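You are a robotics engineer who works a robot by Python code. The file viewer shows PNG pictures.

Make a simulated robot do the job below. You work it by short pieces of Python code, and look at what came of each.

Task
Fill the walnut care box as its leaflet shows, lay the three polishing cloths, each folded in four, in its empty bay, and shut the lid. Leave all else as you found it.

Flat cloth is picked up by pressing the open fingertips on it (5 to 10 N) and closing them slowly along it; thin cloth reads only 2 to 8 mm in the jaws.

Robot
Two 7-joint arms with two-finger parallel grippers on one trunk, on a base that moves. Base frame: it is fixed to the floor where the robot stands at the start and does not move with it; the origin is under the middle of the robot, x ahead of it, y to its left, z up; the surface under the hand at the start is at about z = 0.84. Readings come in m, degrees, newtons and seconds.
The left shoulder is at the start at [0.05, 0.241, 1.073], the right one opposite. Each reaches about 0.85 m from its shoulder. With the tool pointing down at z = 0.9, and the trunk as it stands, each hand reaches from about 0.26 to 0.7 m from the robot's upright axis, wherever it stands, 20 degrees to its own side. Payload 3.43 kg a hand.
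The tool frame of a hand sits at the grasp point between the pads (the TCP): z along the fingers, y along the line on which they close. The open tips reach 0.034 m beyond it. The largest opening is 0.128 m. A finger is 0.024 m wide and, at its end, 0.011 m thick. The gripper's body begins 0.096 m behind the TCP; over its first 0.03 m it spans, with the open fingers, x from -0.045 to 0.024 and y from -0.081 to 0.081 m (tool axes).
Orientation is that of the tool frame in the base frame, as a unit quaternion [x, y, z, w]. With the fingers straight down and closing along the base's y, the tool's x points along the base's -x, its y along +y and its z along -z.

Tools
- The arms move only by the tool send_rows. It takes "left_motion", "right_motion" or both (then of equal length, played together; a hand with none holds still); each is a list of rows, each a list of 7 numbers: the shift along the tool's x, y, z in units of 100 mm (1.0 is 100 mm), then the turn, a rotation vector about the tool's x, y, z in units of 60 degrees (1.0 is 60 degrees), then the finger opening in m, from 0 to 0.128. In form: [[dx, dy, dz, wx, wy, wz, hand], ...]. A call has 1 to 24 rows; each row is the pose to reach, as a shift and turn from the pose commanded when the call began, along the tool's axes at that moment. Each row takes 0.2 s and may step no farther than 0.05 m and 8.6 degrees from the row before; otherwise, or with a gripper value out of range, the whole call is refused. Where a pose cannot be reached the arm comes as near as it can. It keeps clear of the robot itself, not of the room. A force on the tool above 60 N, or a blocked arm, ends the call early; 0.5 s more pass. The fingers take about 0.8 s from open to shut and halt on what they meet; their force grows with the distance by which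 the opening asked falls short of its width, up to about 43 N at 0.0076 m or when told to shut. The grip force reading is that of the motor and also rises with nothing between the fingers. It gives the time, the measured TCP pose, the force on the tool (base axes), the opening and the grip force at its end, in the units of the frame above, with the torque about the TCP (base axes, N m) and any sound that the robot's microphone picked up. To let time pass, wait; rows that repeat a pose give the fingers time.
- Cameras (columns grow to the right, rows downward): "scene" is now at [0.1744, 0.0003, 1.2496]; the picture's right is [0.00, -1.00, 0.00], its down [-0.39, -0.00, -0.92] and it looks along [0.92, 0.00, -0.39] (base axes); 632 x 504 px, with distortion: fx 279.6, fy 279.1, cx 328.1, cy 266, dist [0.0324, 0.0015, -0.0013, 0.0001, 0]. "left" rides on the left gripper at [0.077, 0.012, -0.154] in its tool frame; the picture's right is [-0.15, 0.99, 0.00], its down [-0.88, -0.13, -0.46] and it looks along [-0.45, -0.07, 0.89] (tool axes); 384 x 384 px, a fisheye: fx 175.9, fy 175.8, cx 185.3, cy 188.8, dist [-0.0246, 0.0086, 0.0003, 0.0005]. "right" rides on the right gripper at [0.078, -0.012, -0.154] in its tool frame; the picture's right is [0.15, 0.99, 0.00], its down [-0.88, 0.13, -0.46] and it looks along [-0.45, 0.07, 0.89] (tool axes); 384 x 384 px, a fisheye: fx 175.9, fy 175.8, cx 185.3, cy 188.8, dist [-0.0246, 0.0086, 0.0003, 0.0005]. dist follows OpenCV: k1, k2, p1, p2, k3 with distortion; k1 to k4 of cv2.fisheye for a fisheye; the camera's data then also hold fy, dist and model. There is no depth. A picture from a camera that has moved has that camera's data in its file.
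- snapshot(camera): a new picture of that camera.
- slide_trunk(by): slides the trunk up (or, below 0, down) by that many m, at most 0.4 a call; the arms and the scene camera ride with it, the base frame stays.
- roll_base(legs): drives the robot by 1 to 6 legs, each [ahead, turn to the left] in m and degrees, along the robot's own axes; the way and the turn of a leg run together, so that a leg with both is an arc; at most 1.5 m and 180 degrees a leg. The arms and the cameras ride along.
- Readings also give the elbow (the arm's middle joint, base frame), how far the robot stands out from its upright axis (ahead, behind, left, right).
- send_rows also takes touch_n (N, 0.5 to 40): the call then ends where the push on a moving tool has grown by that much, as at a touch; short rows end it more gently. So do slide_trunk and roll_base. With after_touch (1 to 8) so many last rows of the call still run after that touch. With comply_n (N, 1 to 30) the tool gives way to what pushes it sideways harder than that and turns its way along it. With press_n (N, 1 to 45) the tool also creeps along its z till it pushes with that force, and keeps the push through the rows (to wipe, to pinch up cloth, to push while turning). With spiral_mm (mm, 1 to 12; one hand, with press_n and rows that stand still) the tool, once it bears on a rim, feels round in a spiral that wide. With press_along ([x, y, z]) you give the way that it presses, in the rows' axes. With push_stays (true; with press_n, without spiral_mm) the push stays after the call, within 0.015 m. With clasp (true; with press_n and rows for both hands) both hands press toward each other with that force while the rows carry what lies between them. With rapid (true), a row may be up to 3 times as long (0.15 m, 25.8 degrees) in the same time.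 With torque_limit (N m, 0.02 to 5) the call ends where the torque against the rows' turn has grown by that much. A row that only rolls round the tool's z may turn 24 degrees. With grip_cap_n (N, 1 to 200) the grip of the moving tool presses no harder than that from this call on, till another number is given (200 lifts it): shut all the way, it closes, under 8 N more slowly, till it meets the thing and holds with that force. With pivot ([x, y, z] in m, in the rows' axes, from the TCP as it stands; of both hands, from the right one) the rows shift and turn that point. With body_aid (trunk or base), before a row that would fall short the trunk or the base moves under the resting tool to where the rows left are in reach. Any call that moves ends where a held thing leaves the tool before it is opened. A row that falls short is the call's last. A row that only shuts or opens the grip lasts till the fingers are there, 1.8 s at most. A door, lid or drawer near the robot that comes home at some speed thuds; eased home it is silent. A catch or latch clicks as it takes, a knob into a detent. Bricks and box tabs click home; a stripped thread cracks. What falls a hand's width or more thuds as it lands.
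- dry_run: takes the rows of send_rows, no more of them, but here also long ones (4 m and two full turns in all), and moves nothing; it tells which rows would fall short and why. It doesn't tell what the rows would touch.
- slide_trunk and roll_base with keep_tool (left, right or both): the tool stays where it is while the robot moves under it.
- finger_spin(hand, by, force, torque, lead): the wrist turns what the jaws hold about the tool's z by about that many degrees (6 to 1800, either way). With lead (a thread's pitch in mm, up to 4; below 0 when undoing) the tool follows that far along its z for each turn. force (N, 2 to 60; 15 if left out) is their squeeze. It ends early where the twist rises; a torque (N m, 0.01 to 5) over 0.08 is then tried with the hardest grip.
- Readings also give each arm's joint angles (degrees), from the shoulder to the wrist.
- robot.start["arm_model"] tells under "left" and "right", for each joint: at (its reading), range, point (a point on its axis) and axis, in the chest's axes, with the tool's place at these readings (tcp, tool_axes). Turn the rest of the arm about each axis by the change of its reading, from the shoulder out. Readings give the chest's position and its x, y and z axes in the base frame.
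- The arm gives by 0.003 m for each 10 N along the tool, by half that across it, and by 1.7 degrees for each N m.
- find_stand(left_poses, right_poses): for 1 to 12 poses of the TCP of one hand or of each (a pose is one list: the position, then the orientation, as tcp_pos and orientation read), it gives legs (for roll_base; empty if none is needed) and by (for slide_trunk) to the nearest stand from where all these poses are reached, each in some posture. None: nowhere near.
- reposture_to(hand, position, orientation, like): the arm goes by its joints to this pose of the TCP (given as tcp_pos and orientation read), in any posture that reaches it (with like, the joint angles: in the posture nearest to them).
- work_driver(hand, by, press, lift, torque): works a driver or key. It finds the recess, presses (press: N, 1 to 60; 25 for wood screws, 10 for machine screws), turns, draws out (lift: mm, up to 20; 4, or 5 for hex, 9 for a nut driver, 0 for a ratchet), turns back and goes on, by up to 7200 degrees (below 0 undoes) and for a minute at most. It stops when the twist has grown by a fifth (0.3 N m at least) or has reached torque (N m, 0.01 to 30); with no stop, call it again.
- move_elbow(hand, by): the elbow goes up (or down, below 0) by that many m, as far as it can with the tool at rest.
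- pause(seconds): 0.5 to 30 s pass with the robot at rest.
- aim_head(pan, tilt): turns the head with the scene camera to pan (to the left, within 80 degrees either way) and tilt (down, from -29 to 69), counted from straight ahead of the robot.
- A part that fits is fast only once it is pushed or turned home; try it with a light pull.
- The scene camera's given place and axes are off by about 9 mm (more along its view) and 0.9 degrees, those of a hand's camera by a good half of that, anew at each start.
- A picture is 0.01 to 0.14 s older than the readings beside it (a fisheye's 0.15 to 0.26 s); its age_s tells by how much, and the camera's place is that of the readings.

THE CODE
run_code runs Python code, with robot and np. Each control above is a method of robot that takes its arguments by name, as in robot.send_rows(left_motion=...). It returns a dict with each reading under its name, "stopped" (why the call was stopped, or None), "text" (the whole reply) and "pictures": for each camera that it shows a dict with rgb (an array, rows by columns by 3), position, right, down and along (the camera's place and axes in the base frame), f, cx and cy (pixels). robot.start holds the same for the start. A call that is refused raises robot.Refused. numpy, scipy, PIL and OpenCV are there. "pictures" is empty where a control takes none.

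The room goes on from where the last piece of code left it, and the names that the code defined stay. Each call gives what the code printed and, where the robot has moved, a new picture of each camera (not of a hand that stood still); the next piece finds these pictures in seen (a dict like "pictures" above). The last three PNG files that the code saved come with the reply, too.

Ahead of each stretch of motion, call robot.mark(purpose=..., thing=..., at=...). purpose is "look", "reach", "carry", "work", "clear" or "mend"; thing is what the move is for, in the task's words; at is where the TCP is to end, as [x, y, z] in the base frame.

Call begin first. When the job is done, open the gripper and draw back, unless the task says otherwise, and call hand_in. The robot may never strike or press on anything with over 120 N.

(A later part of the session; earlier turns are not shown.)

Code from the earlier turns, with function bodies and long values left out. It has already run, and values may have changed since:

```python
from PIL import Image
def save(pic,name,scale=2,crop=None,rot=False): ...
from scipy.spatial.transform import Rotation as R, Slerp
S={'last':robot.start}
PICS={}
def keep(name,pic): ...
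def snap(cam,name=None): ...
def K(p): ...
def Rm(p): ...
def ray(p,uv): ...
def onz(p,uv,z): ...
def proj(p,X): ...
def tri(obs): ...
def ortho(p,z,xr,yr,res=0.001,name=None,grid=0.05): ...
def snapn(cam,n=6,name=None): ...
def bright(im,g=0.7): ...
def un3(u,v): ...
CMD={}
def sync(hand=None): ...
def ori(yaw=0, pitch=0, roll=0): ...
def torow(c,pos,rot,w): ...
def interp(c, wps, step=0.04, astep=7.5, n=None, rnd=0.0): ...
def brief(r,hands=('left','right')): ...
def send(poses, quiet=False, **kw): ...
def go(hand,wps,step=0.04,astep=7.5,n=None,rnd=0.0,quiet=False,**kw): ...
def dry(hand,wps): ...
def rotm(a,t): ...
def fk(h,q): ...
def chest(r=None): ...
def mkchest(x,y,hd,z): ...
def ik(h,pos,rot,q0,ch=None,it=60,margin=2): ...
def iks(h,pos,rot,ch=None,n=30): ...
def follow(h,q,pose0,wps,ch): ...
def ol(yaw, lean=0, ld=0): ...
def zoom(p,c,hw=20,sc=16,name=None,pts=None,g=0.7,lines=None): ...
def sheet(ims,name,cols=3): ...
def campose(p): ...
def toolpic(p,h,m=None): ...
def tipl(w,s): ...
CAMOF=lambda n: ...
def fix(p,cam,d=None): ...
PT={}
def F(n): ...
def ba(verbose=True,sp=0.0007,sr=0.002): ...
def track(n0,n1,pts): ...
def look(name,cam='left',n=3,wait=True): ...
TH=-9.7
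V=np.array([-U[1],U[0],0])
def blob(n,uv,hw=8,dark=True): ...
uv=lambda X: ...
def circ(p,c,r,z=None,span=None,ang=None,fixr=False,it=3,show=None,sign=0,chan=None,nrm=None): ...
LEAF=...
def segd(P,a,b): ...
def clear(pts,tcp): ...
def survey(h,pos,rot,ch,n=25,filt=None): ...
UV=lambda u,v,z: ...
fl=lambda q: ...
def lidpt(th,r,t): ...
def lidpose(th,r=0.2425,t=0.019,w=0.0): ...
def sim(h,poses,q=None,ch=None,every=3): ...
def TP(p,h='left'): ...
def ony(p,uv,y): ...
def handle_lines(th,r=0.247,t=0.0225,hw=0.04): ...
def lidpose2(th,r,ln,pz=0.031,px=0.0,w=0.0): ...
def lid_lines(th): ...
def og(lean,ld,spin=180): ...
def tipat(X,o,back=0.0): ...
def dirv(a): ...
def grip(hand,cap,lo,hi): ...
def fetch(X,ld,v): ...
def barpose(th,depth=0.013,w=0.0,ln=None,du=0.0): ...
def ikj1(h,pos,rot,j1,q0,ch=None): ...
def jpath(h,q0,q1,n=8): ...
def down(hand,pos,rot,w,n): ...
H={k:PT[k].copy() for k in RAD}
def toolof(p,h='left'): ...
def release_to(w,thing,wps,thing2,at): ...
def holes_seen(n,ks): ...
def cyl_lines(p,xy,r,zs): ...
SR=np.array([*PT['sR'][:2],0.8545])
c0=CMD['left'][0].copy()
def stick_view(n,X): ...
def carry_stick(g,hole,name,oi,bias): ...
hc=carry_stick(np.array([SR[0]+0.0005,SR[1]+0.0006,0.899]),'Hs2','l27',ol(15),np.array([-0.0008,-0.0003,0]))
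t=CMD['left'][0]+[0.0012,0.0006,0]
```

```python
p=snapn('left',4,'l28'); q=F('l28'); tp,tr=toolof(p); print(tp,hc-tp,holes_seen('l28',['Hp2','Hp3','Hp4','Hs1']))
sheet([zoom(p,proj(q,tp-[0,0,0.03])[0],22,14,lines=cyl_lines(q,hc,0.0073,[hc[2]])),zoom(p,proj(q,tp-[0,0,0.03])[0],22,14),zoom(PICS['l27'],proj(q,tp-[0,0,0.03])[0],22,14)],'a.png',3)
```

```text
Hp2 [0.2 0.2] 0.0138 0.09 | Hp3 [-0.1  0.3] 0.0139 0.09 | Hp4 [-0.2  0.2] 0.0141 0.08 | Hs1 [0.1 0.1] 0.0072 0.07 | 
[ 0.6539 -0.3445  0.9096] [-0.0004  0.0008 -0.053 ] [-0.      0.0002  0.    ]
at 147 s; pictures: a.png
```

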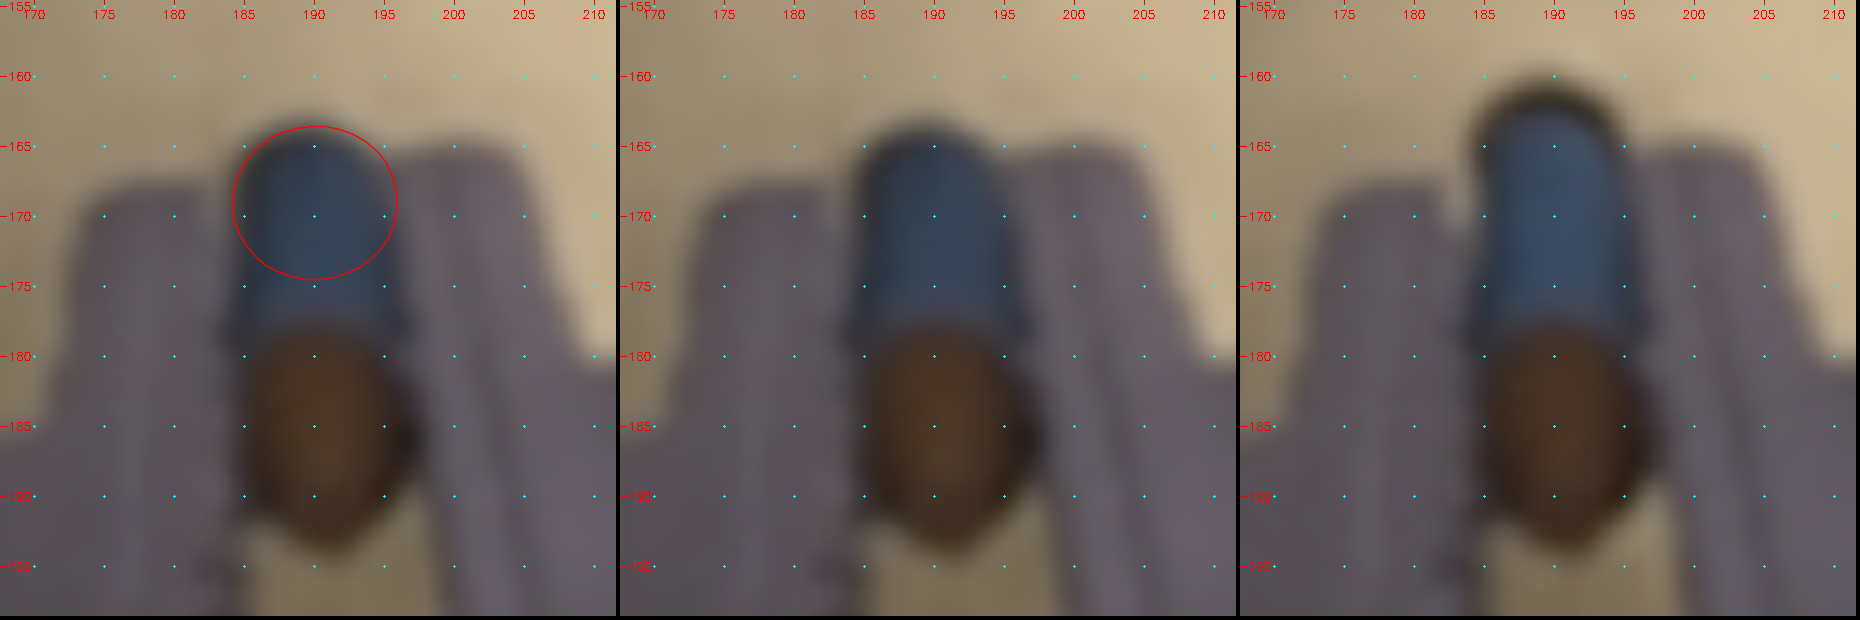

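```python
t=CMD['left'][0].copy()
r=go('left',[([*t[:2],0.897],None)],step=0.004,touch_n=7)
p=snapn('left',2,'l29'); zoom(p,(190,177),22,14,'a.png')
```

```text
t 149.1 stopped stopped in row 4 (left hand): the force on the tool changed by as much as was asked; the commanded pose now lies on the row's line, as far along as the tool got
left [0.654, -0.3445, 0.9015] [-0.127, 0.992, 0.0, 0.0] F [0.5, 2.5, 2.8] T [-0.47, 0.16, 0.02] w 0.0129 g 10.9 q [83.2, 40.8, -94.8, 57.7, -89.4, 79.4, -86.4] elb [0.578, -0.059, 1.192]
  > left joints allow a turn about the tool's z of: [80.0, -250.0]
  > stopped in row 4 (left hand): the force on the tool changed by as much as was asked; the commanded pose now lies on the row's line, as far along as the tool got
at 149 s; pictures: scene, left, a.png
```

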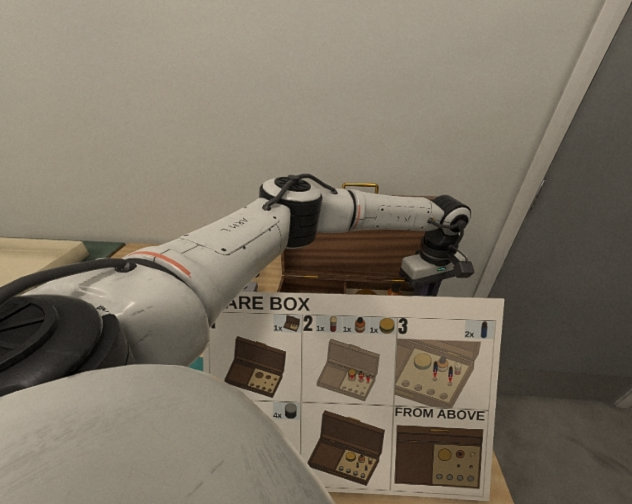

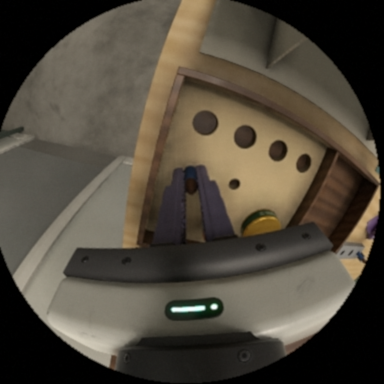

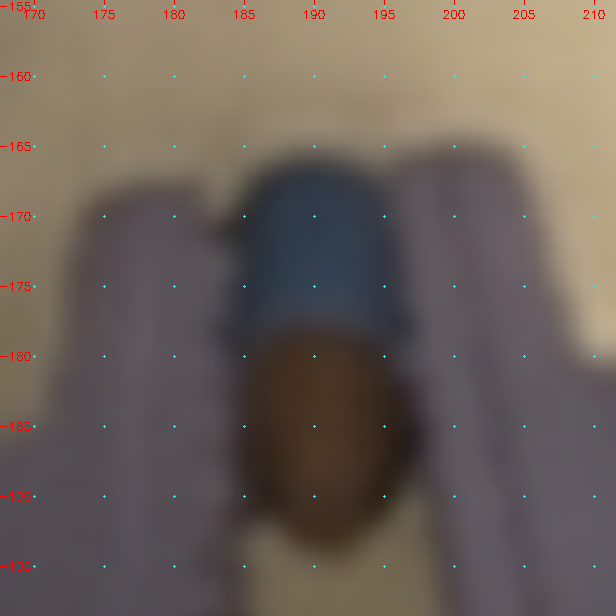

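```python
SL=np.array([*PT['sL'][:2],0.8545]); c0=CMD['left'][0].copy()
r=release_to(0.022,'wax stick',[(c0+[0,0,0.035],None),(c0+[0,0.015,0.07],None),([0.74,0.05,0.975],ol(45),0.03),(SL+[-0.01,-0.015,0.11],ol(55)),(SL+[0,0,0.095],None)],'wax stick',[*SL[:2],0.899])
p=look('l30'); sheet([stick_view('l30',SL),stick_view('l21',SL)],'a.png',2)
```

```text
min clearance [0.111 0.133 0.186] max err 0.0 end q [  92.  103. -100.   53.  -86.   83. -113.]
t 153.8 stopped None
left [0.8366, 0.213, 0.9495] [-0.461, 0.887, -0.001, 0.002] F [0.1, -0.4, -2.0] T [0.02, 0.09, 0.12] w 0.0312 g 0.1 q [92.5, 103.7, -99.9, 55.1, -86.2, 83.4, -112.0] elb [0.541, 0.261, 1.218]
  > left joints allow a turn about the tool's z of: [60.0, -280.0]
at 154 s; pictures: scene, left, a.png
```

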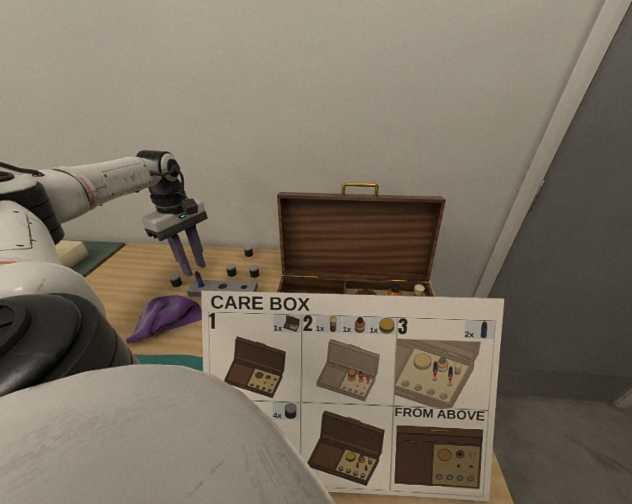

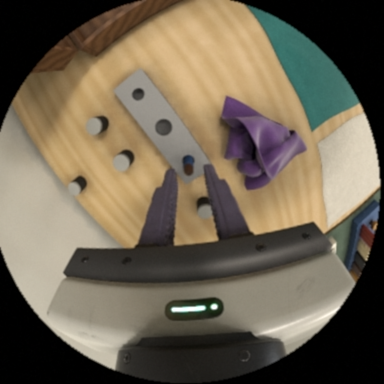

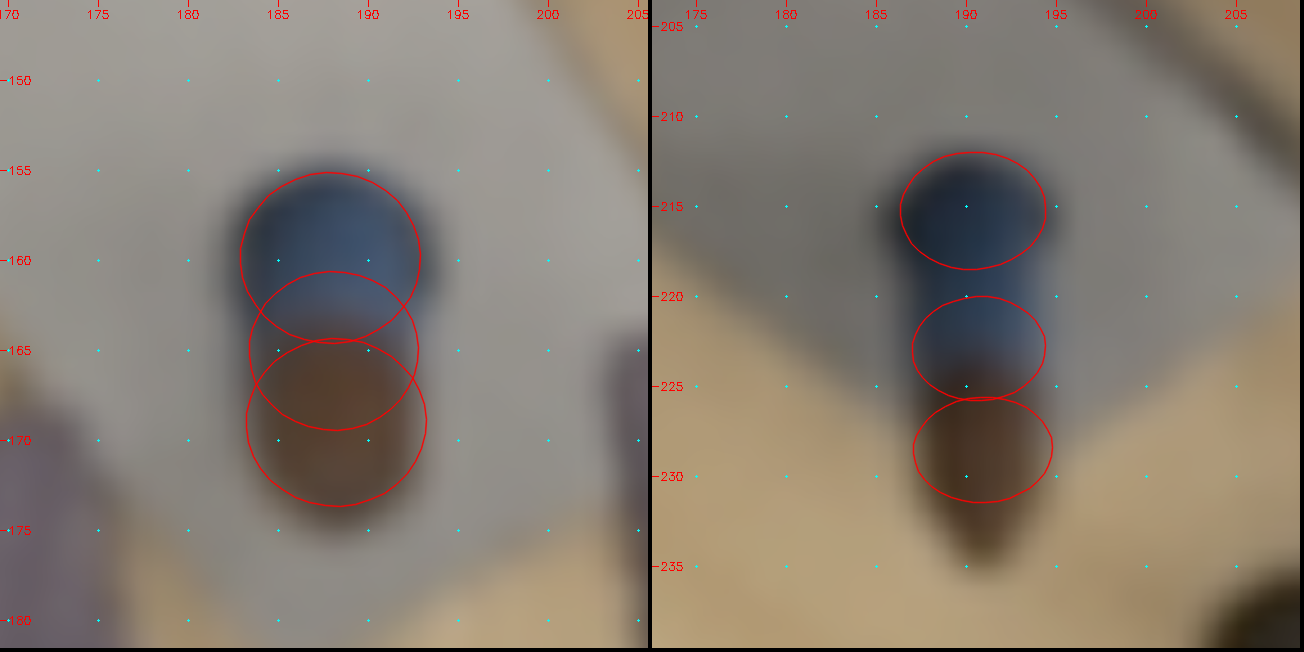

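```python
print(SL,CMD['left'][0]); brief(S['last'],['left']); print(S['last']['chest position'],S['last']['chest axes'])
dry('left',[([*SL[:2],0.93],None),([*SL[:2],0.899],None)])
for k,X in dict(pad1=PT['pad1'],pad2=PT['pad2'],A=UV(0.872,0.295,0),B=UV(0.872,0.225,0)).items():
    for n in('l30','l23'):
        c,rr,e=circ(F(n),[*X[:2],0.867],0.0128,span=0.005,chan=(0,0,-1)); print(k,n,c,round(rr,4),round(e,2))
```

```text
[0.8397 0.2131 0.8545] [0.8397 0.2131 0.9495]
t 154.3 stopped None
left [0.837, 0.2136, 0.9489] [-0.462, 0.887, -0.001, 0.002] F [0.1, 0.2, -2.5] T [-0.12, 0.04, -0.02] w 0.0312 g 0.0 q [92.5, 103.8, -100.0, 55.1, -86.2, 83.2, -111.9] elb [0.541, 0.261, 1.218]
[0.0606, -0.0002, 1.2236] [[0.4711, -0.8821, 0.0], [0.8821, 0.4711, 0.0001], [0.0, 0.0, 1.0]]
every row is in reach
pad1 l30 [0.8749 0.2921 0.867 ] 0.0129 0.26
pad1 l23 [0.8732 0.2892 0.867 ] 0.0117 0.28
pad2 l30 [1.0109 0.1071 0.867 ] 0.0141 0.25
pad2 l23 [1.013  0.1067 0.867 ] 0.0126 0.2
A l30 [0.909  0.1448 0.867 ] 0.013 0.17
A l23 [0.9085 0.1435 0.867 ] 0.0121 0.17
B l30 [0.8969 0.0764 0.867 ] 0.0131 0.22
B l23 [0.8965 0.0759 0.867 ] 0.0127 0.13
at 154 s; pictures: scene
```

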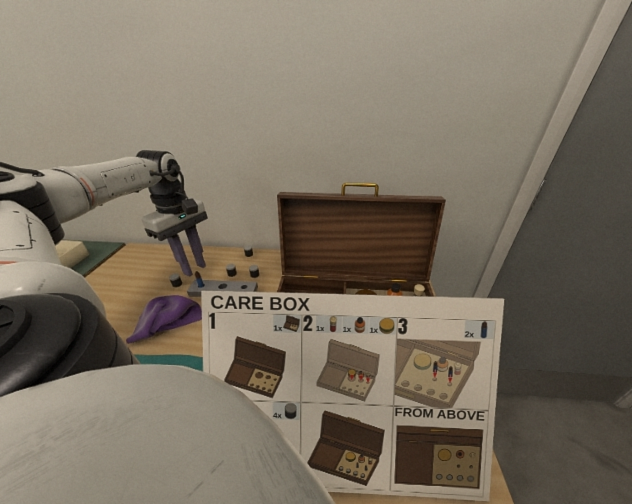

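```python
_send0=send
def send(poses,quiet=False,**kw):
    before={h:list(CMD[h]) for h in poses}
    r=_send0(poses,quiet,**kw)
    if r['stopped'] and "on the row's line" in r['stopped']:
        import re; k=int(re.search(r'row (\d+)',r['stopped']).group(1))
        for h,ps in poses.items():
            if len(ps)<=24:
                allp=[before[h]]+list(ps); m=np.array(r[h+'_tcp_pos']); best=None
                for a,b in zip(allp[:-1],allp[1:]):
                    d=np.array(b[0])-np.array(a[0]); s=np.clip((m-a[0])@d/max(d@d,1e-12),0,1); x=a[0]+s*d; e=np.linalg.norm(x-m)
                    if best is None or e<best[0]: best=(e,x,Slerp([0,1],R.concatenate([a[1],b[1]]))(s))
                CMD[h][0],CMD[h][1]=best[1],best[2]
    return r
CMD['left'][0]=np.array([0.837,0.2134,0.9493])
hc=carry_stick(np.array([SL[0]+0.0002,SL[1]+0.0002,0.899]),'Hs1','l31',ol(15),np.array([0.0003,0.0,0]))
```

```text
grip 0.0133 11.4 [0.1, -0.2, -2.8] None
min clearance [0.11  0.137 0.188] max err 0.0001 end q [ 86.  53. -95.  73. -90.  82. -83.]
t 161.0 stopped None
left [0.6657, -0.2877, 0.9276] [-0.132, 0.991, 0.002, 0.0] F [1.0, 0.5, 0.2] T [-0.23, 0.22, 0.1] w 0.0129 g 10.9 q [86.0, 52.8, -95.0, 71.8, -89.7, 81.7, -83.9] elb [0.6, 0.001, 1.208]
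  > left joints allow a turn about the tool's z of: [80.0, -250.0]
Hp1 [0.2 0. ] 0.0138 0.05 | Hp2 [ 0.3 -0.2] 0.0138 0.08 | Hp3 [-0.1 -0.1] 0.014 0.09 | Hp4 [-0. -0.] 0.0141 0.08 | 
[ 0.6659 -0.2879  0.9272] [-0.0027  0.0007 -0.0706]
at 162 s; pictures: scene, left, a.png
```

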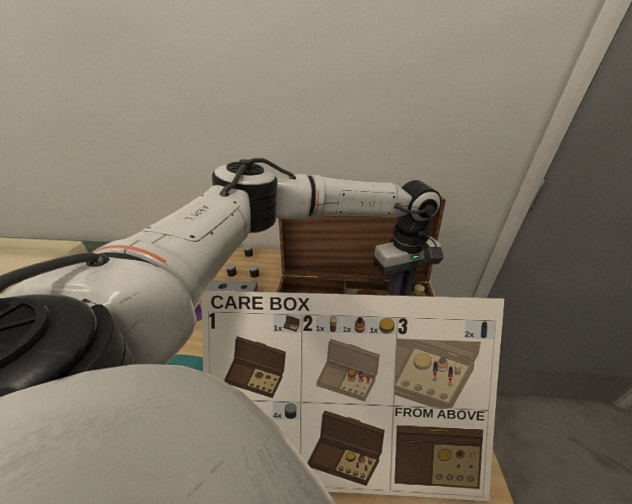

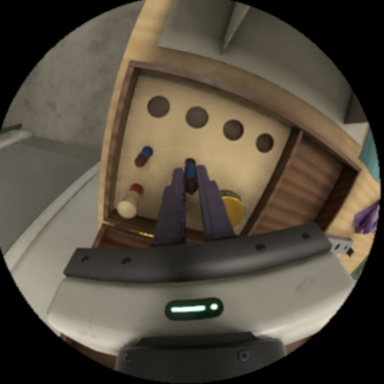

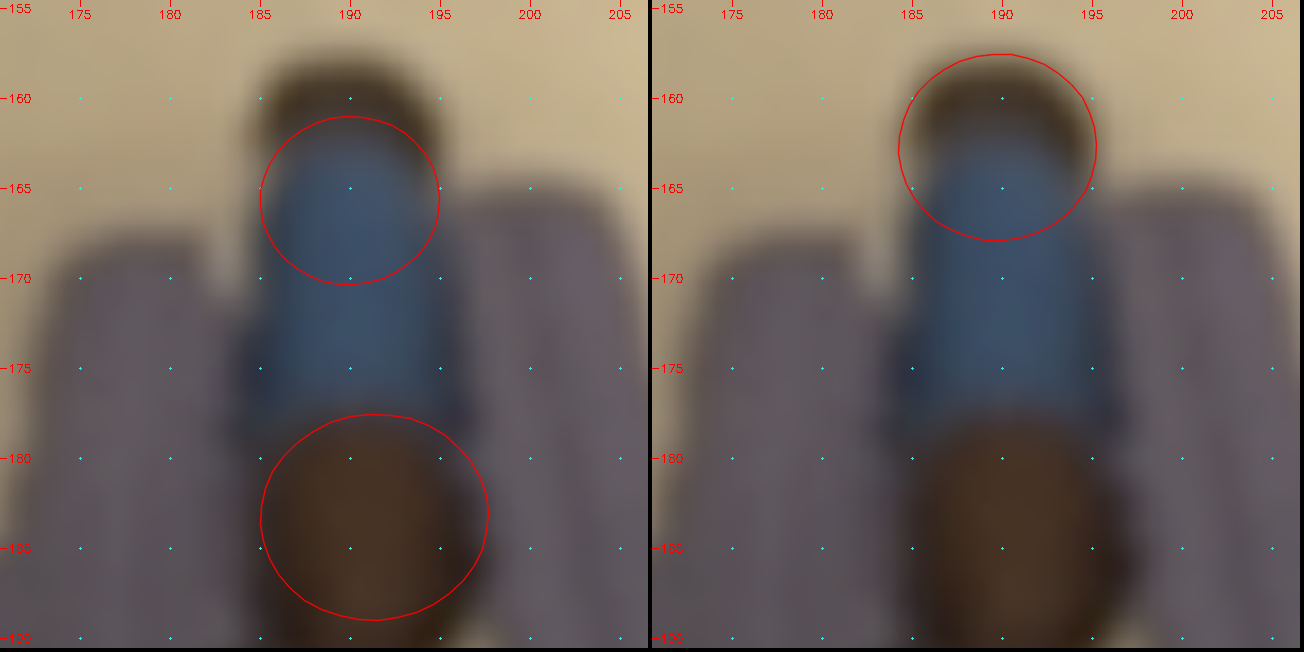

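```python
CMD['left'][1]=ol(15.27); CMD['left'][0]=np.array([0.6659,-0.2879,0.928])
t=CMD['left'][0]+[-0.0021,0.0006,0]
r=go('left',[([*t[:2],0.921],None),([*t[:2],0.897],None)],step=0.005,touch_n=7)
print('seat ~0.9015, rim ~0.915')
p=snapn('left',2,'l32'); zoom(p,(190,177),22,14,'a.png')
```

```text
t 163.7 stopped stopped in row 7 (left hand): the force on the tool changed by as much as was asked; the commanded pose now lies on the row's line, as far along as the tool got
left [0.663, -0.2875, 0.9013] [-0.132, 0.991, 0.001, 0.001] F [0.9, 1.5, 2.7] T [0.01, 0.04, 0.11] w 0.0129 g 11.2 q [83.2, 52.2, -95.3, 71.3, -90.6, 78.6, -83.6] elb [0.598, -0.001, 1.197]
  > left joints allow a turn about the tool's z of: [80.0, -250.0]
  > stopped in row 7 (left hand): the force on the tool changed by as much as was asked; the commanded pose now lies on the row's line, as far along as the tool got
seat ~0.9015, rim ~0.915
at 164 s; pictures: scene, left, a.png
```

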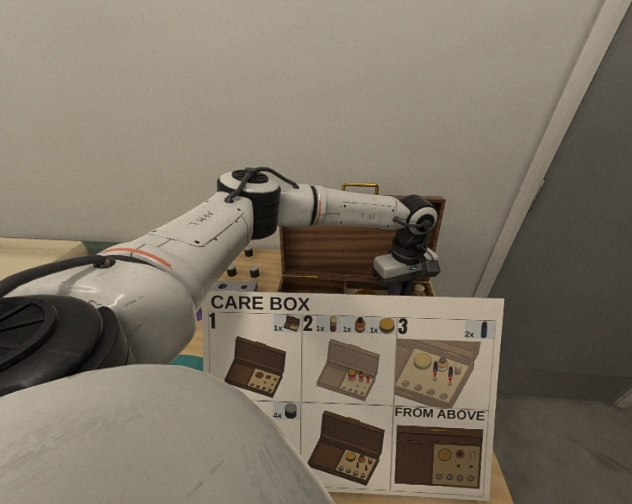

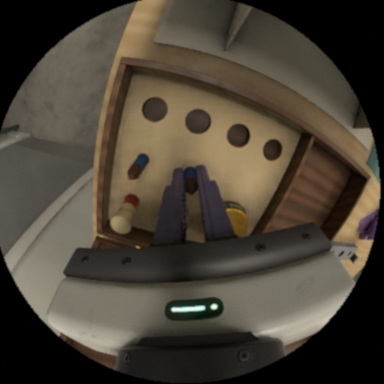

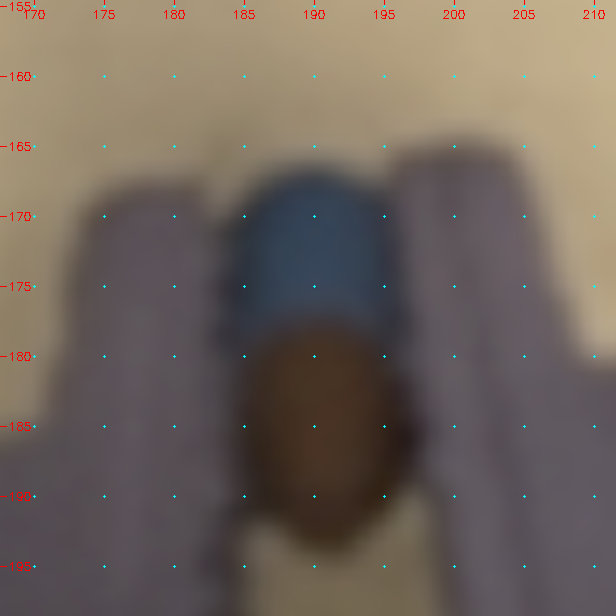

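```python
PADS=dict(B=np.array([0.8965,0.076,0.867]),A=np.array([0.9085,0.144,0.867]),p1=np.array([0.8745,0.2915,0.867]),p2=np.array([1.012,0.107,0.867]))
PLAN=[('B',12,0,'Hp4'),('p2',34,2,'Hp3'),('A',14,6,'Hp2'),('p1',14,18,'Hp1')]
def padgeo(ln): return (0.0185+0.0105*np.sin(np.radians(ln))*0.6, 0.007*np.sin(np.radians(ln)))   # tip height above the pad's foot, tip offset along the lean
def padtcp(xy,zfoot,ln,ld,dz=0.0,back=0.0):
    hgt,off=padgeo(ln); o=og(ln,ld); return tipat(np.array([xy[0],xy[1],zfoot+hgt+dz])+off*dirv(ld),o,back),o
LD=TH-90
c=list(CMD['left']); q=None
for k,ln,ld,hole in PLAN:
    X=PADS[k]; pre=padtcp(X,0.835,ln,ld,0.01,0.045); g=padtcp(X,0.835,ln,ld)
    ps=interp(c,[(c[0]+[0,0,0.05],None),(UV(0.70,0.13,0.985),og(ln,-50)),(pre[0]+[-0.02,0,0.02],pre[1]),pre,g],rnd=0.9,astep=8); print(k,len(ps)); q=sim('left',ps,q,every=0)
    hv=padtcp(H[hole],0.8435,ln,LD,0.025); st=padtcp(H[hole],0.8435,ln,LD)
    ps=interp(ps[-1],[(g[0]+[-0.01,0,0.06],None),(UV(0.70,0.13,0.975),og(ln,-50)),(hv[0]+[0,0.01,0.05],hv[1]),hv,st],rnd=0.9,astep=8); q=sim('left',ps,q,every=0); c=ps[-1]
im=ortho(F('l31'),0.8566,(0.55,0.80),(-0.42,-0.1),0.0004,None,0.05); Image.fromarray(bright(im)).save('a.png')
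```

```text
B 24
min clearance [0.112 0.139 0.179] max err 0.0001 end q [  82.   89. -106.   57.  -83.   60.   31.]
min clearance [0.101 0.123 0.126] max err 0.0001 end q [ 83.  54. -97.  85. -92.  65.  -7.]
p2 19
min clearance [0.111 0.119 0.128] max err 0.0001 end q [  79.   81. -118.   40.  -76.   33.   29.]
min clearance [0.123 0.107 0.121] max err 0.0 end q [  90.   76. -115.  102.  -84.   33.  -19.]
A 18
min clearance [0.131 0.12  0.133] max err 0.0001 end q [  98.   93. -122.   53.  -82.   58.   29.]
min clearance [0.124 0.127 0.13 ] max err 0.0001 end q [  94.   72. -113.  101.  -90.   57.  -10.]
p1 19
min clearance [0.131 0.132 0.132] max err 0.0 end q [ 116.  111. -121.   52.  -99.   67.   25.]
min clearance [0.135 0.122 0.133] max err 0.0001 end q [  98.   81. -117.  106.  -91.   58.  -14.]
at 164 s; pictures: a.png
```

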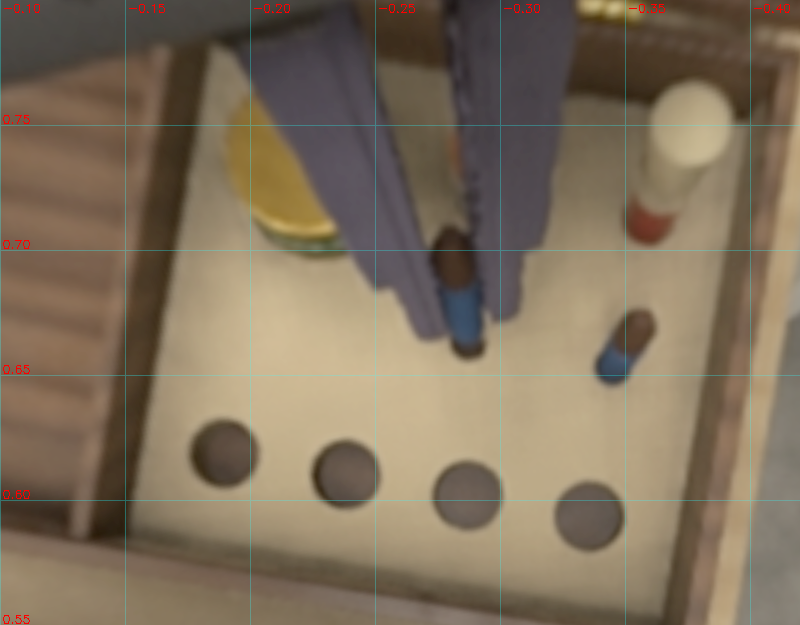

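```python
from scipy.spatial import cKDTree
def lidcloud(th=98.7):
    P=[]
    for r_ in np.linspace(0,0.222,24):
        for s in np.linspace(-0.199,0.199,41): P.append(lidpt(th,r_,0.033)+V*s)
        for t in np.linspace(0,0.04,5): P+= [lidpt(th,r_,t)+V*0.199,lidpt(th,r_,t)-V*0.199]
    for s in np.linspace(-0.199,0.199,41):
        for t in np.linspace(0,0.04,5): P.append(lidpt(th,0.222,t)+V*s)
    return np.array(P)
LID=lidcloud()
def boxd(Q,lo,hi): return np.linalg.norm(np.maximum(0,np.maximum(np.array(lo)-Q,Q-np.array(hi))),axis=1).min()
def bodyd(pos,rot,w,P,h='left'):
    Q=rot.inv().apply(P-pos); s=1 if h=='left' else -1; yw=max(0.068,w/2+0.018)
    return min(boxd(Q,[-0.028,-yw,-0.165],[0.028,yw,-0.096]),boxd(Q,[-0.045,-0.02,-0.15],[0,0.02,-0.1]),np.linalg.norm(Q-[0.085,0.012*s,-0.165],axis=1).min()-0.027,boxd(Q,[-0.012,-w/2-0.017,-0.096],[0.012,w/2+0.017,0.034]),boxd(Q,[0,0,-0.24],[0,0,-0.165])-0.045)
def bodycheck(ps,h='left'):
    a=min(bodyd(np.array(p_[0]),p_[1],p_[2],LID,h) for p_ in ps); b=min(bodyd(np.array(p_[0]),p_[1],p_[2],LEAF,h) for p_ in ps); print('body: lid %.3f leaflet %.3f'%(a,b)); return min(a,b)
def pad_reach(k,ln,ld,w0,thing,name):
    X=PADS[k]; pre=padtcp(X,0.835,ln,ld,0.008,0.04); g=padtcp(X,0.835,ln,ld); c0=CMD['left'][0].copy(); o0=CMD['left'][1]
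    robot.mark(purpose='clear',thing=thing,at=(c0+[0,0,0.05]).tolist())
    go('left',[(None,None,w0)],n=1,quiet=True)
    ps=interp(CMD['left'],[(c0+[0,0,0.042],None),(c0+[0,0.04,0.07],Slerp([0,1],R.concatenate([o0,og(ln,-40)]))(0.15)),(UV(0.70,0.17,0.985),og(ln,-40),0.042),(pre[0]+[-0.025,0.01,0.025],pre[1]),pre],rnd=0.9,astep=8.2)
    sim('left',ps,every=0); assert bodycheck(ps+[(*g,0.042)])>0.008
    robot.mark(purpose='reach',thing='felt pad',at=g[0].tolist())
    r=send({'left':ps}); assert not r['stopped']
    p=look(name); sh=[]; c,rr,e=circ(F(name),X,0.0128,span=0.004,chan=(0,0,-1),show=sh); print('pad',c,(c-X)*1000,rr,e,'cmd err',(toolof(p)[0]-CMD['left'][0])*1000); sheet(sh,'a.png',1)
    return c
c=pad_reach('B',12,0,0.022,'wax stick','l33')
```

```text
min clearance [0.111 0.139 0.176] max err 0.0001 end q [  89.   93. -101.   63.  -91.   69.   33.]
body: lid 0.025 leaflet 0.078
t 169.7 stopped None
left [0.8829, 0.0763, 0.9352] [0.995, 0.0, 0.104, -0.002] F [-1.4, 0.0, 0.4] T [-0.15, -0.28, -0.02] w 0.0429 g 0.0 q [85.2, 93.1, -97.2, 63.4, -91.2, 69.5, 33.5] elb [0.572, 0.213, 1.219]
  > left joints allow a turn about the tool's z of: [200.0, -130.0]
pad [0.897  0.0767 0.867 ] [0.5188 0.7054 0.    ] 0.013424319777782889 0.3358858217369377 cmd err [1.2205 1.7554 0.1201]
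at 170 s; pictures: scene, left, a.png
```

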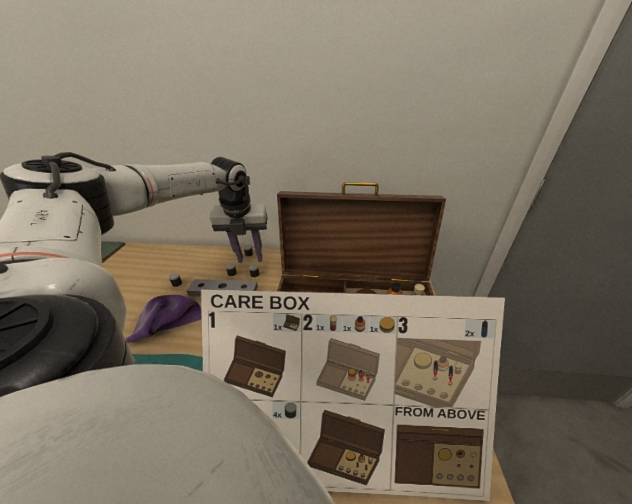

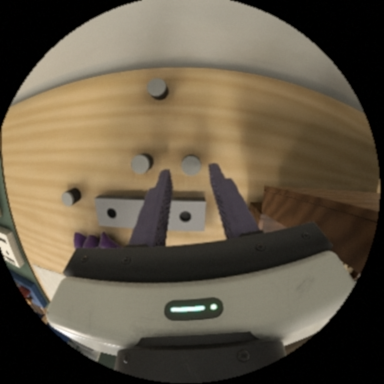

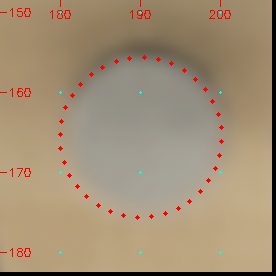

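```python
def resync(p,h='left',rot=False):
    tp,tr=toolof(p,h); CMD[h][0]=tp.copy()
    if rot: CMD[h][1]=tr
def pad_carry(c,ln,ld,hole,pic,name):
    resync(PICS[pic]); g=padtcp(c,0.835,ln,ld)
    r=go('left',[(*g,0.038)],step=0.022,quiet=True); grip('left',10,0.022,0.029)
    hv=padtcp(H[hole],0.8435,ln,LD,0.023)
    ps=interp(CMD['left'],[(g[0]+[-0.005,0,0.04],None),(g[0]+[-0.05,0.01,0.075],None),(UV(0.69,0.14,0.965),og(ln,-50)),(hv[0]+[0,0.015,0.05],hv[1]),hv],rnd=0.9,astep=8)
    sim('left',ps,every=0); assert bodycheck([(a,b,0.026) for a,b,_ in ps])>0.008
    robot.mark(purpose='carry',thing='felt pad',at=(hv[0]-[0,0,0.023]).tolist())
    r=send({'left':ps}); assert not r['stopped']
    p=look(name); resync(p); q=F(name); tp,tr=toolof(p); hgt,off=padgeo(ln); tip=tp+tr.apply([0,0,0.034])
    nom=tip-off*dirv(LD)+[0,0,0.032-hgt]; sh=[]
    pc,rr,e=circ(q,nom,0.0128,span=0.003,chan=(0,0,-1),show=sh); print('held pad',pc,'off nominal',(pc-nom)*1000,rr,e)
    return q,nom,pc,sh
def pad_view(name,hole,ks,nom,pc,sh):
    q=F(name); d=holes_seen(name,ks); hc=H[hole]+d; print('to go (seen, nominal)',(hc-pc)[:2]*1000,(hc-nom)[:2]*1000)
    sh.append(zoom(PICS[name],proj(q,nom-[0,0,0.02])[0],22,14,lines=cyl_lines(q,hc,0.014,[hc[2]])+cyl_lines(q,hc,0.013,[nom[2]]))); sheet(sh,'a.png',2); return hc
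q,nom,pc,sh=pad_carry(c,12,0,'Hp4','l33','l34'); hc=pad_view('l34','Hp4',['Hp1','Hp2'],nom,pc,sh)
```

```text
grip 0.0262 11.5 [-0.8, 1.1, 0.6] None
min clearance [0.102 0.129 0.126] max err 0.0001 end q [ 83.  55. -93.  87. -92.  69.  -6.]
body: lid 0.029 leaflet 0.057
t 177.2 stopped None
left [0.5926, -0.3311, 0.9185] [-0.641, 0.761, -0.068, -0.078] F [-0.2, 0.8, -0.5] T [-0.14, -0.18, 0.12] w 0.0262 g 10.9 q [84.9, 54.9, -96.2, 86.8, -91.3, 67.7, -6.0] elb [0.602, 0.013, 1.204]
  > left joints allow a turn about the tool's z of: [160.0, -170.0]
held pad [ 0.5925 -0.3386  0.8975] off nominal [-0.3545 -1.5856  0.    ] 0.012050947260070772 0.22390857519174545
Hp1 [-1.6 -3. ] 0.0125 0.35 | Hp2 [-0.  -0.2] 0.0136 0.05 | 
to go (seen, nominal) [0.2988 1.5386] [-0.0558 -0.047 ]
at 178 s; pictures: scene, left, a.png
```

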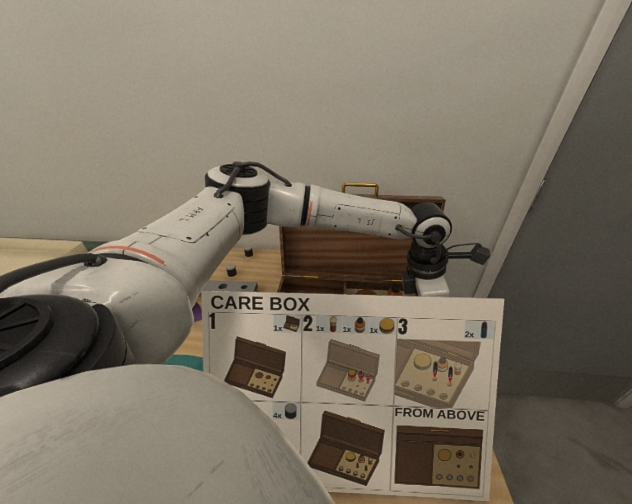

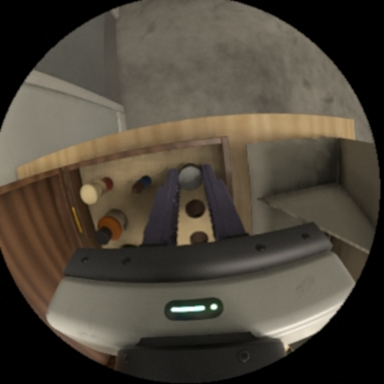

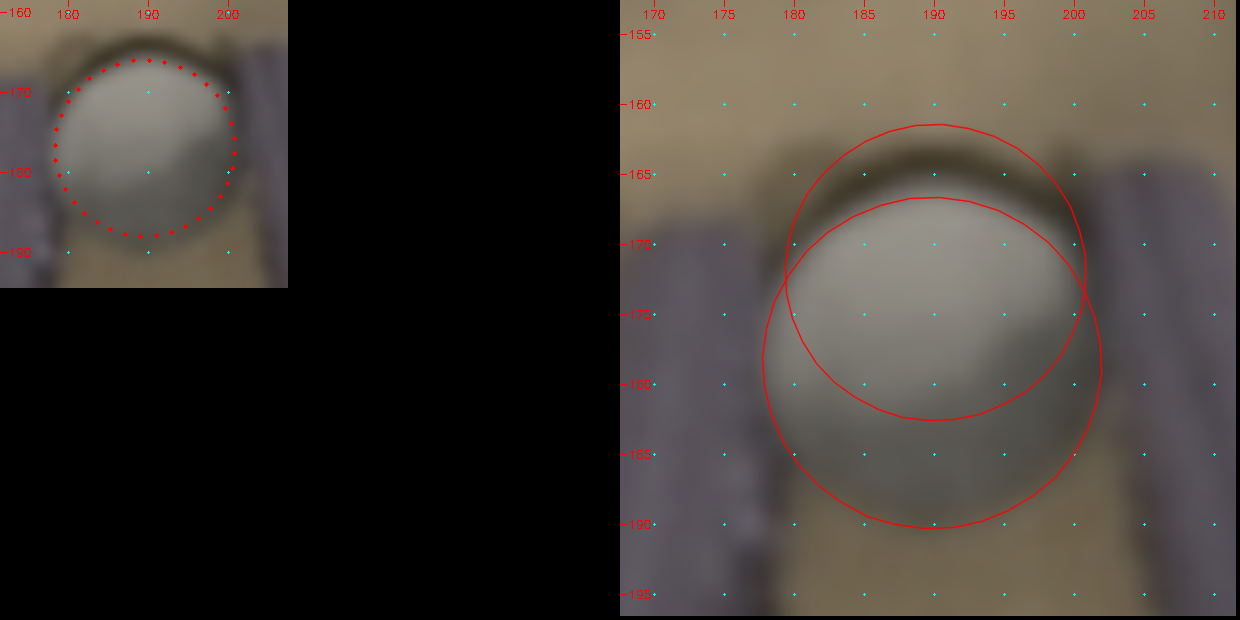

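```python
d=holes_seen('l34',['Hp2','Hp3']); hc=H['Hp4']+d; mv=(hc-(nom+[-0.0002,-0.0006,0]))[:2]; print(mv*1000)
def seat(mv,drop=0.028):
    t=CMD['left'][0]+[mv[0],mv[1],0]; z0=t[2]
    r=go('left',[(t-[0,0,0.006],None),(t-[0,0,drop],None)],step=0.005,touch_n=7); print('went down',round(z0-r['left_tcp_pos'][2],4),'(seat at about 0.022, rim at 0.009)'); return r
r=seat(mv)
```

```text
Hp2 [-0.  -0.2] 0.0136 0.05 | Hp3 [-0.3  0.1] 0.0137 0.11 | 
[0.7912 2.0929]
t 179.6 stopped stopped in row 6 (left hand): the force on the tool changed by as much as was asked; the commanded pose now lies on the row's line, as far along as the tool got
left [0.593, -0.3292, 0.8974] [-0.641, 0.761, -0.069, -0.079] F [-1.0, 1.5, -0.5] T [-0.33, -0.16, -0.24] w 0.0262 g 11.0 q [82.5, 54.6, -96.5, 86.0, -92.3, 65.2, -6.2] elb [0.601, 0.012, 1.196]
  > left joints allow a turn about the tool's z of: [160.0, -180.0]
  > stopped in row 6 (left hand): the force on the tool changed by as much as was asked; the commanded pose now lies on the row's line, as far along as the tool got
went down 0.0212 (seat at about 0.022, rim at 0.009)
at 180 s; pictures: scene, left
```

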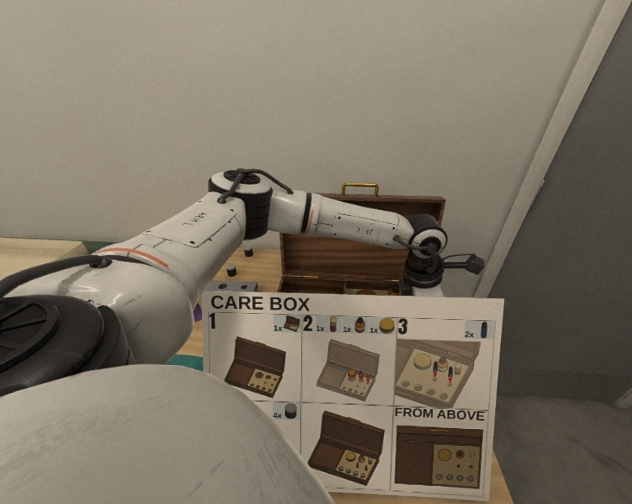

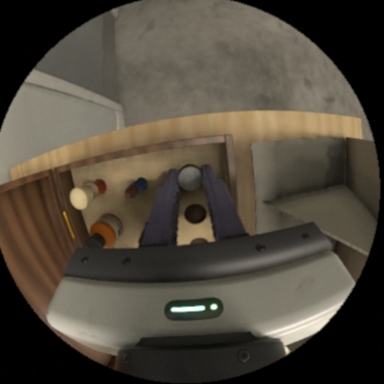

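```python
c=pad_reach('p2',34,2,0.033,'felt pad','l35')
```

```text
min clearance [0.111 0.115 0.114] max err 0.0001 end q [  91.   91. -114.   57.  -99.   42.   40.]
body: lid 0.049 leaflet 0.043
t 184.4 stopped None
left [0.9745, 0.1057, 0.9271] [0.956, 0.018, 0.292, -0.005] F [-2.2, 1.4, -1.4] T [-0.37, -0.48, -0.24] w 0.0414 g 0.1 q [87.5, 91.0, -110.7, 56.6, -99.2, 42.2, 40.2] elb [0.577, 0.204, 1.217]
  > left joints allow a turn about the tool's z of: [210.0, -130.0]
pad [1.0138 0.1072 0.867 ] [1.7781 0.1688 0.    ] 0.013213026413298414 0.18341796108183597 cmd err [1.1201 0.8188 0.8917]
at 185 s; pictures: scene, left, a.png
```

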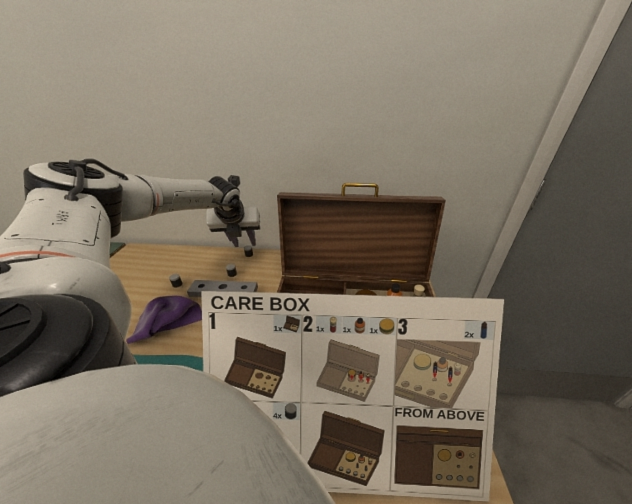

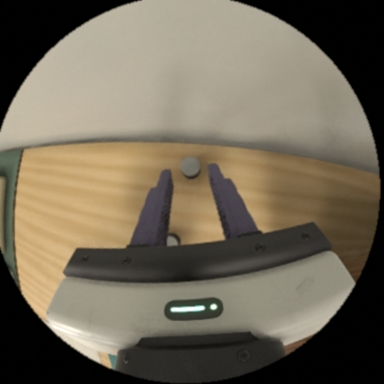

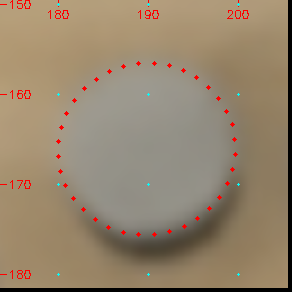

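```python
q,nom,pc,sh=pad_carry(c,34,2,'Hp3','l35','l36'); hc=pad_view('l36','Hp3',['Hp2'],nom,pc,sh)
```

```text
grip 0.0262 9.8 [-0.8, -0.4, 0.0] None
min clearance [0.126 0.103 0.111] max err 0.0001 end q [  90.   78. -110.  104.  -85.   37.  -18.]
body: lid 0.043 leaflet 0.052
t 191.5 stopped None
left [0.6027, -0.2729, 0.9155] [-0.618, 0.73, -0.187, -0.222] F [0.9, -1.9, -0.2] T [0.0, 0.01, -0.27] w 0.0262 g 10.0 q [90.6, 78.0, -111.4, 104.2, -85.3, 36.8, -16.7] elb [0.6, 0.137, 1.217]
  > left joints allow a turn about the tool's z of: [150.0, -190.0]
held pad [ 0.6009 -0.288   0.8979] off nominal [-0.3766 -0.2121  0.    ] 0.012990952952172681 0.22419512599584918
Hp2 [-0.2 -1.7] 0.0139 0.09 | 
to go (seen, nominal) [ 0.9211 -0.5427] [ 0.5445 -0.7547]
at 192 s; pictures: scene, left, a.png
```

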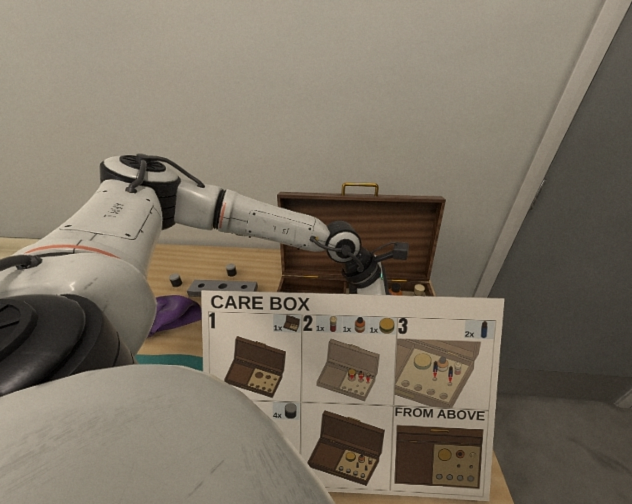

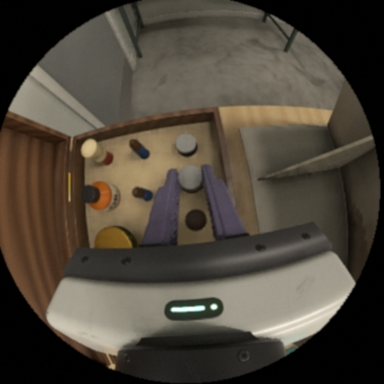

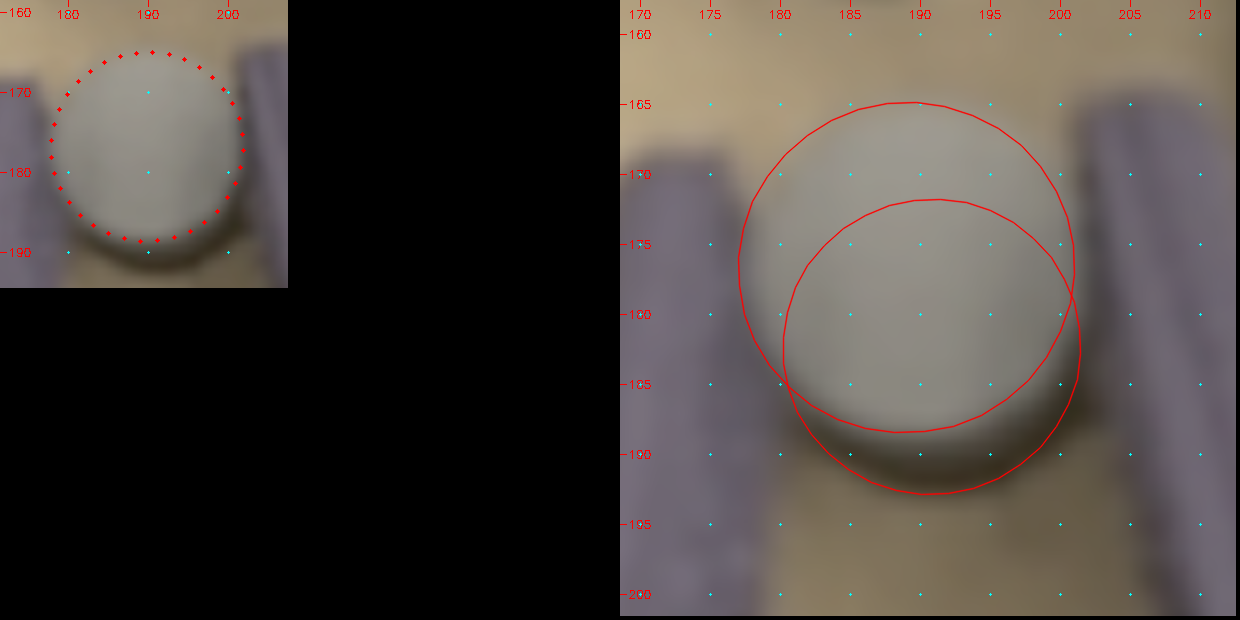

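```python
r=seat([0.0008,-0.0003])
```

```text
t 193.7 stopped stopped in row 6 (left hand): the force on the tool changed by as much as was asked; the commanded pose now lies on the row's line, as far along as the tool got
left [0.6033, -0.2736, 0.8966] [-0.618, 0.73, -0.188, -0.222] F [1.7, -0.8, 1.2] T [0.13, 0.39, -0.11] w 0.0262 g 10.0 q [87.9, 76.7, -111.8, 102.6, -85.7, 33.9, -17.1] elb [0.601, 0.131, 1.212]
  > left joints allow a turn about the tool's z of: [150.0, -190.0]
  > stopped in row 6 (left hand): the force on the tool changed by as much as was asked; the commanded pose now lies on the row's line, as far along as the tool got
went down 0.0195 (seat at about 0.022, rim at 0.009)
at 194 s; pictures: scene, left
```

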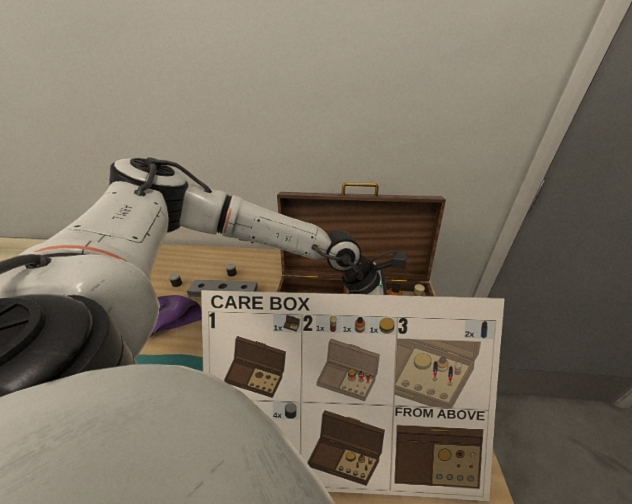

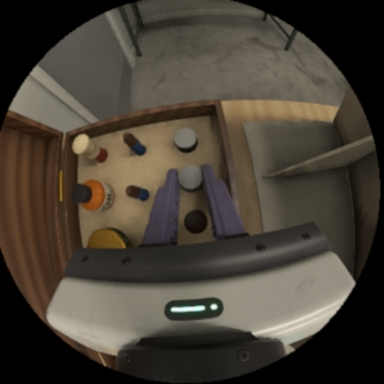

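```python
c=pad_reach('A',14,6,0.033,'felt pad','l37')
assert np.linalg.norm(c-PADS['A'])<0.004
q,nom,pc,sh=pad_carry(c,14,6,'Hp2','l37','l38'); hc=pad_view('l38','Hp2',['Hp1'],nom,pc,sh)
for k in('Hp3','Hp4'):
    c_,rr,e=circ(F('l38'),H[k]*[1,1,0]+[0,0,0.8755],0.0128,span=0.003,chan=(0,0,-1)); print(k,(c_-H[k])*1000,rr,e)
```

```text
min clearance [0.13  0.118 0.119] max err 0.0001 end q [  98.   99. -108.   61.  -93.   68.   32.]
body: lid 0.081 leaflet 0.047
t 198.1 stopped None
left [0.8913, 0.1426, 0.9355] [0.991, 0.051, 0.122, -0.005] F [0.6, 0.6, -0.2] T [-0.31, -0.04, 0.04] w 0.0403 g 0.1 q [93.6, 98.8, -105.1, 61.3, -92.3, 67.6, 32.0] elb [0.557, 0.24, 1.217]
  > left joints allow a turn about the tool's z of: [200.0, -140.0]
pad [0.909  0.1444 0.867 ] [0.5488 0.3547 0.    ] 0.012961298526909618 0.3275589584874772 cmd err [0.304  1.4216 0.3211]
grip 0.0262 11.5 [-0.3, 1.3, -0.2] None
min clearance [0.122 0.132 0.13 ] max err 0.0 end q [  89.   74. -103.  103.  -91.   63.  -10.]
body: lid 0.071 leaflet 0.061
t 205.3 stopped None
left [0.6093, -0.2324, 0.9187] [-0.64, 0.759, -0.079, -0.094] F [1.6, 0.3, -1.5] T [-0.19, 0.26, -0.02] w 0.0262 g 11.9 q [88.0, 74.1, -101.7, 102.7, -91.1, 63.0, -9.7] elb [0.604, 0.116, 1.217]
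  > left joints allow a turn about the tool's z of: [160.0, -180.0]
held pad [ 0.6089 -0.2399  0.8981] off nominal [-0.4318 -0.5656  0.    ] 0.012854525857452438 0.2637351351535162
Hp1 [-0.  -0.2] 0.0137 0.1 | 
to go (seen, nominal) [1.1147 1.5113] [0.6829 0.9457]
Hp3 [-0.8461 -0.3422 18.9225] 0.012614623266928972 0.14533992511469368
Hp4 [ 0.382   0.4925 18.9216] 0.013037221761312173 0.0895405663914684
at 206 s; pictures: scene, left, a.png
```

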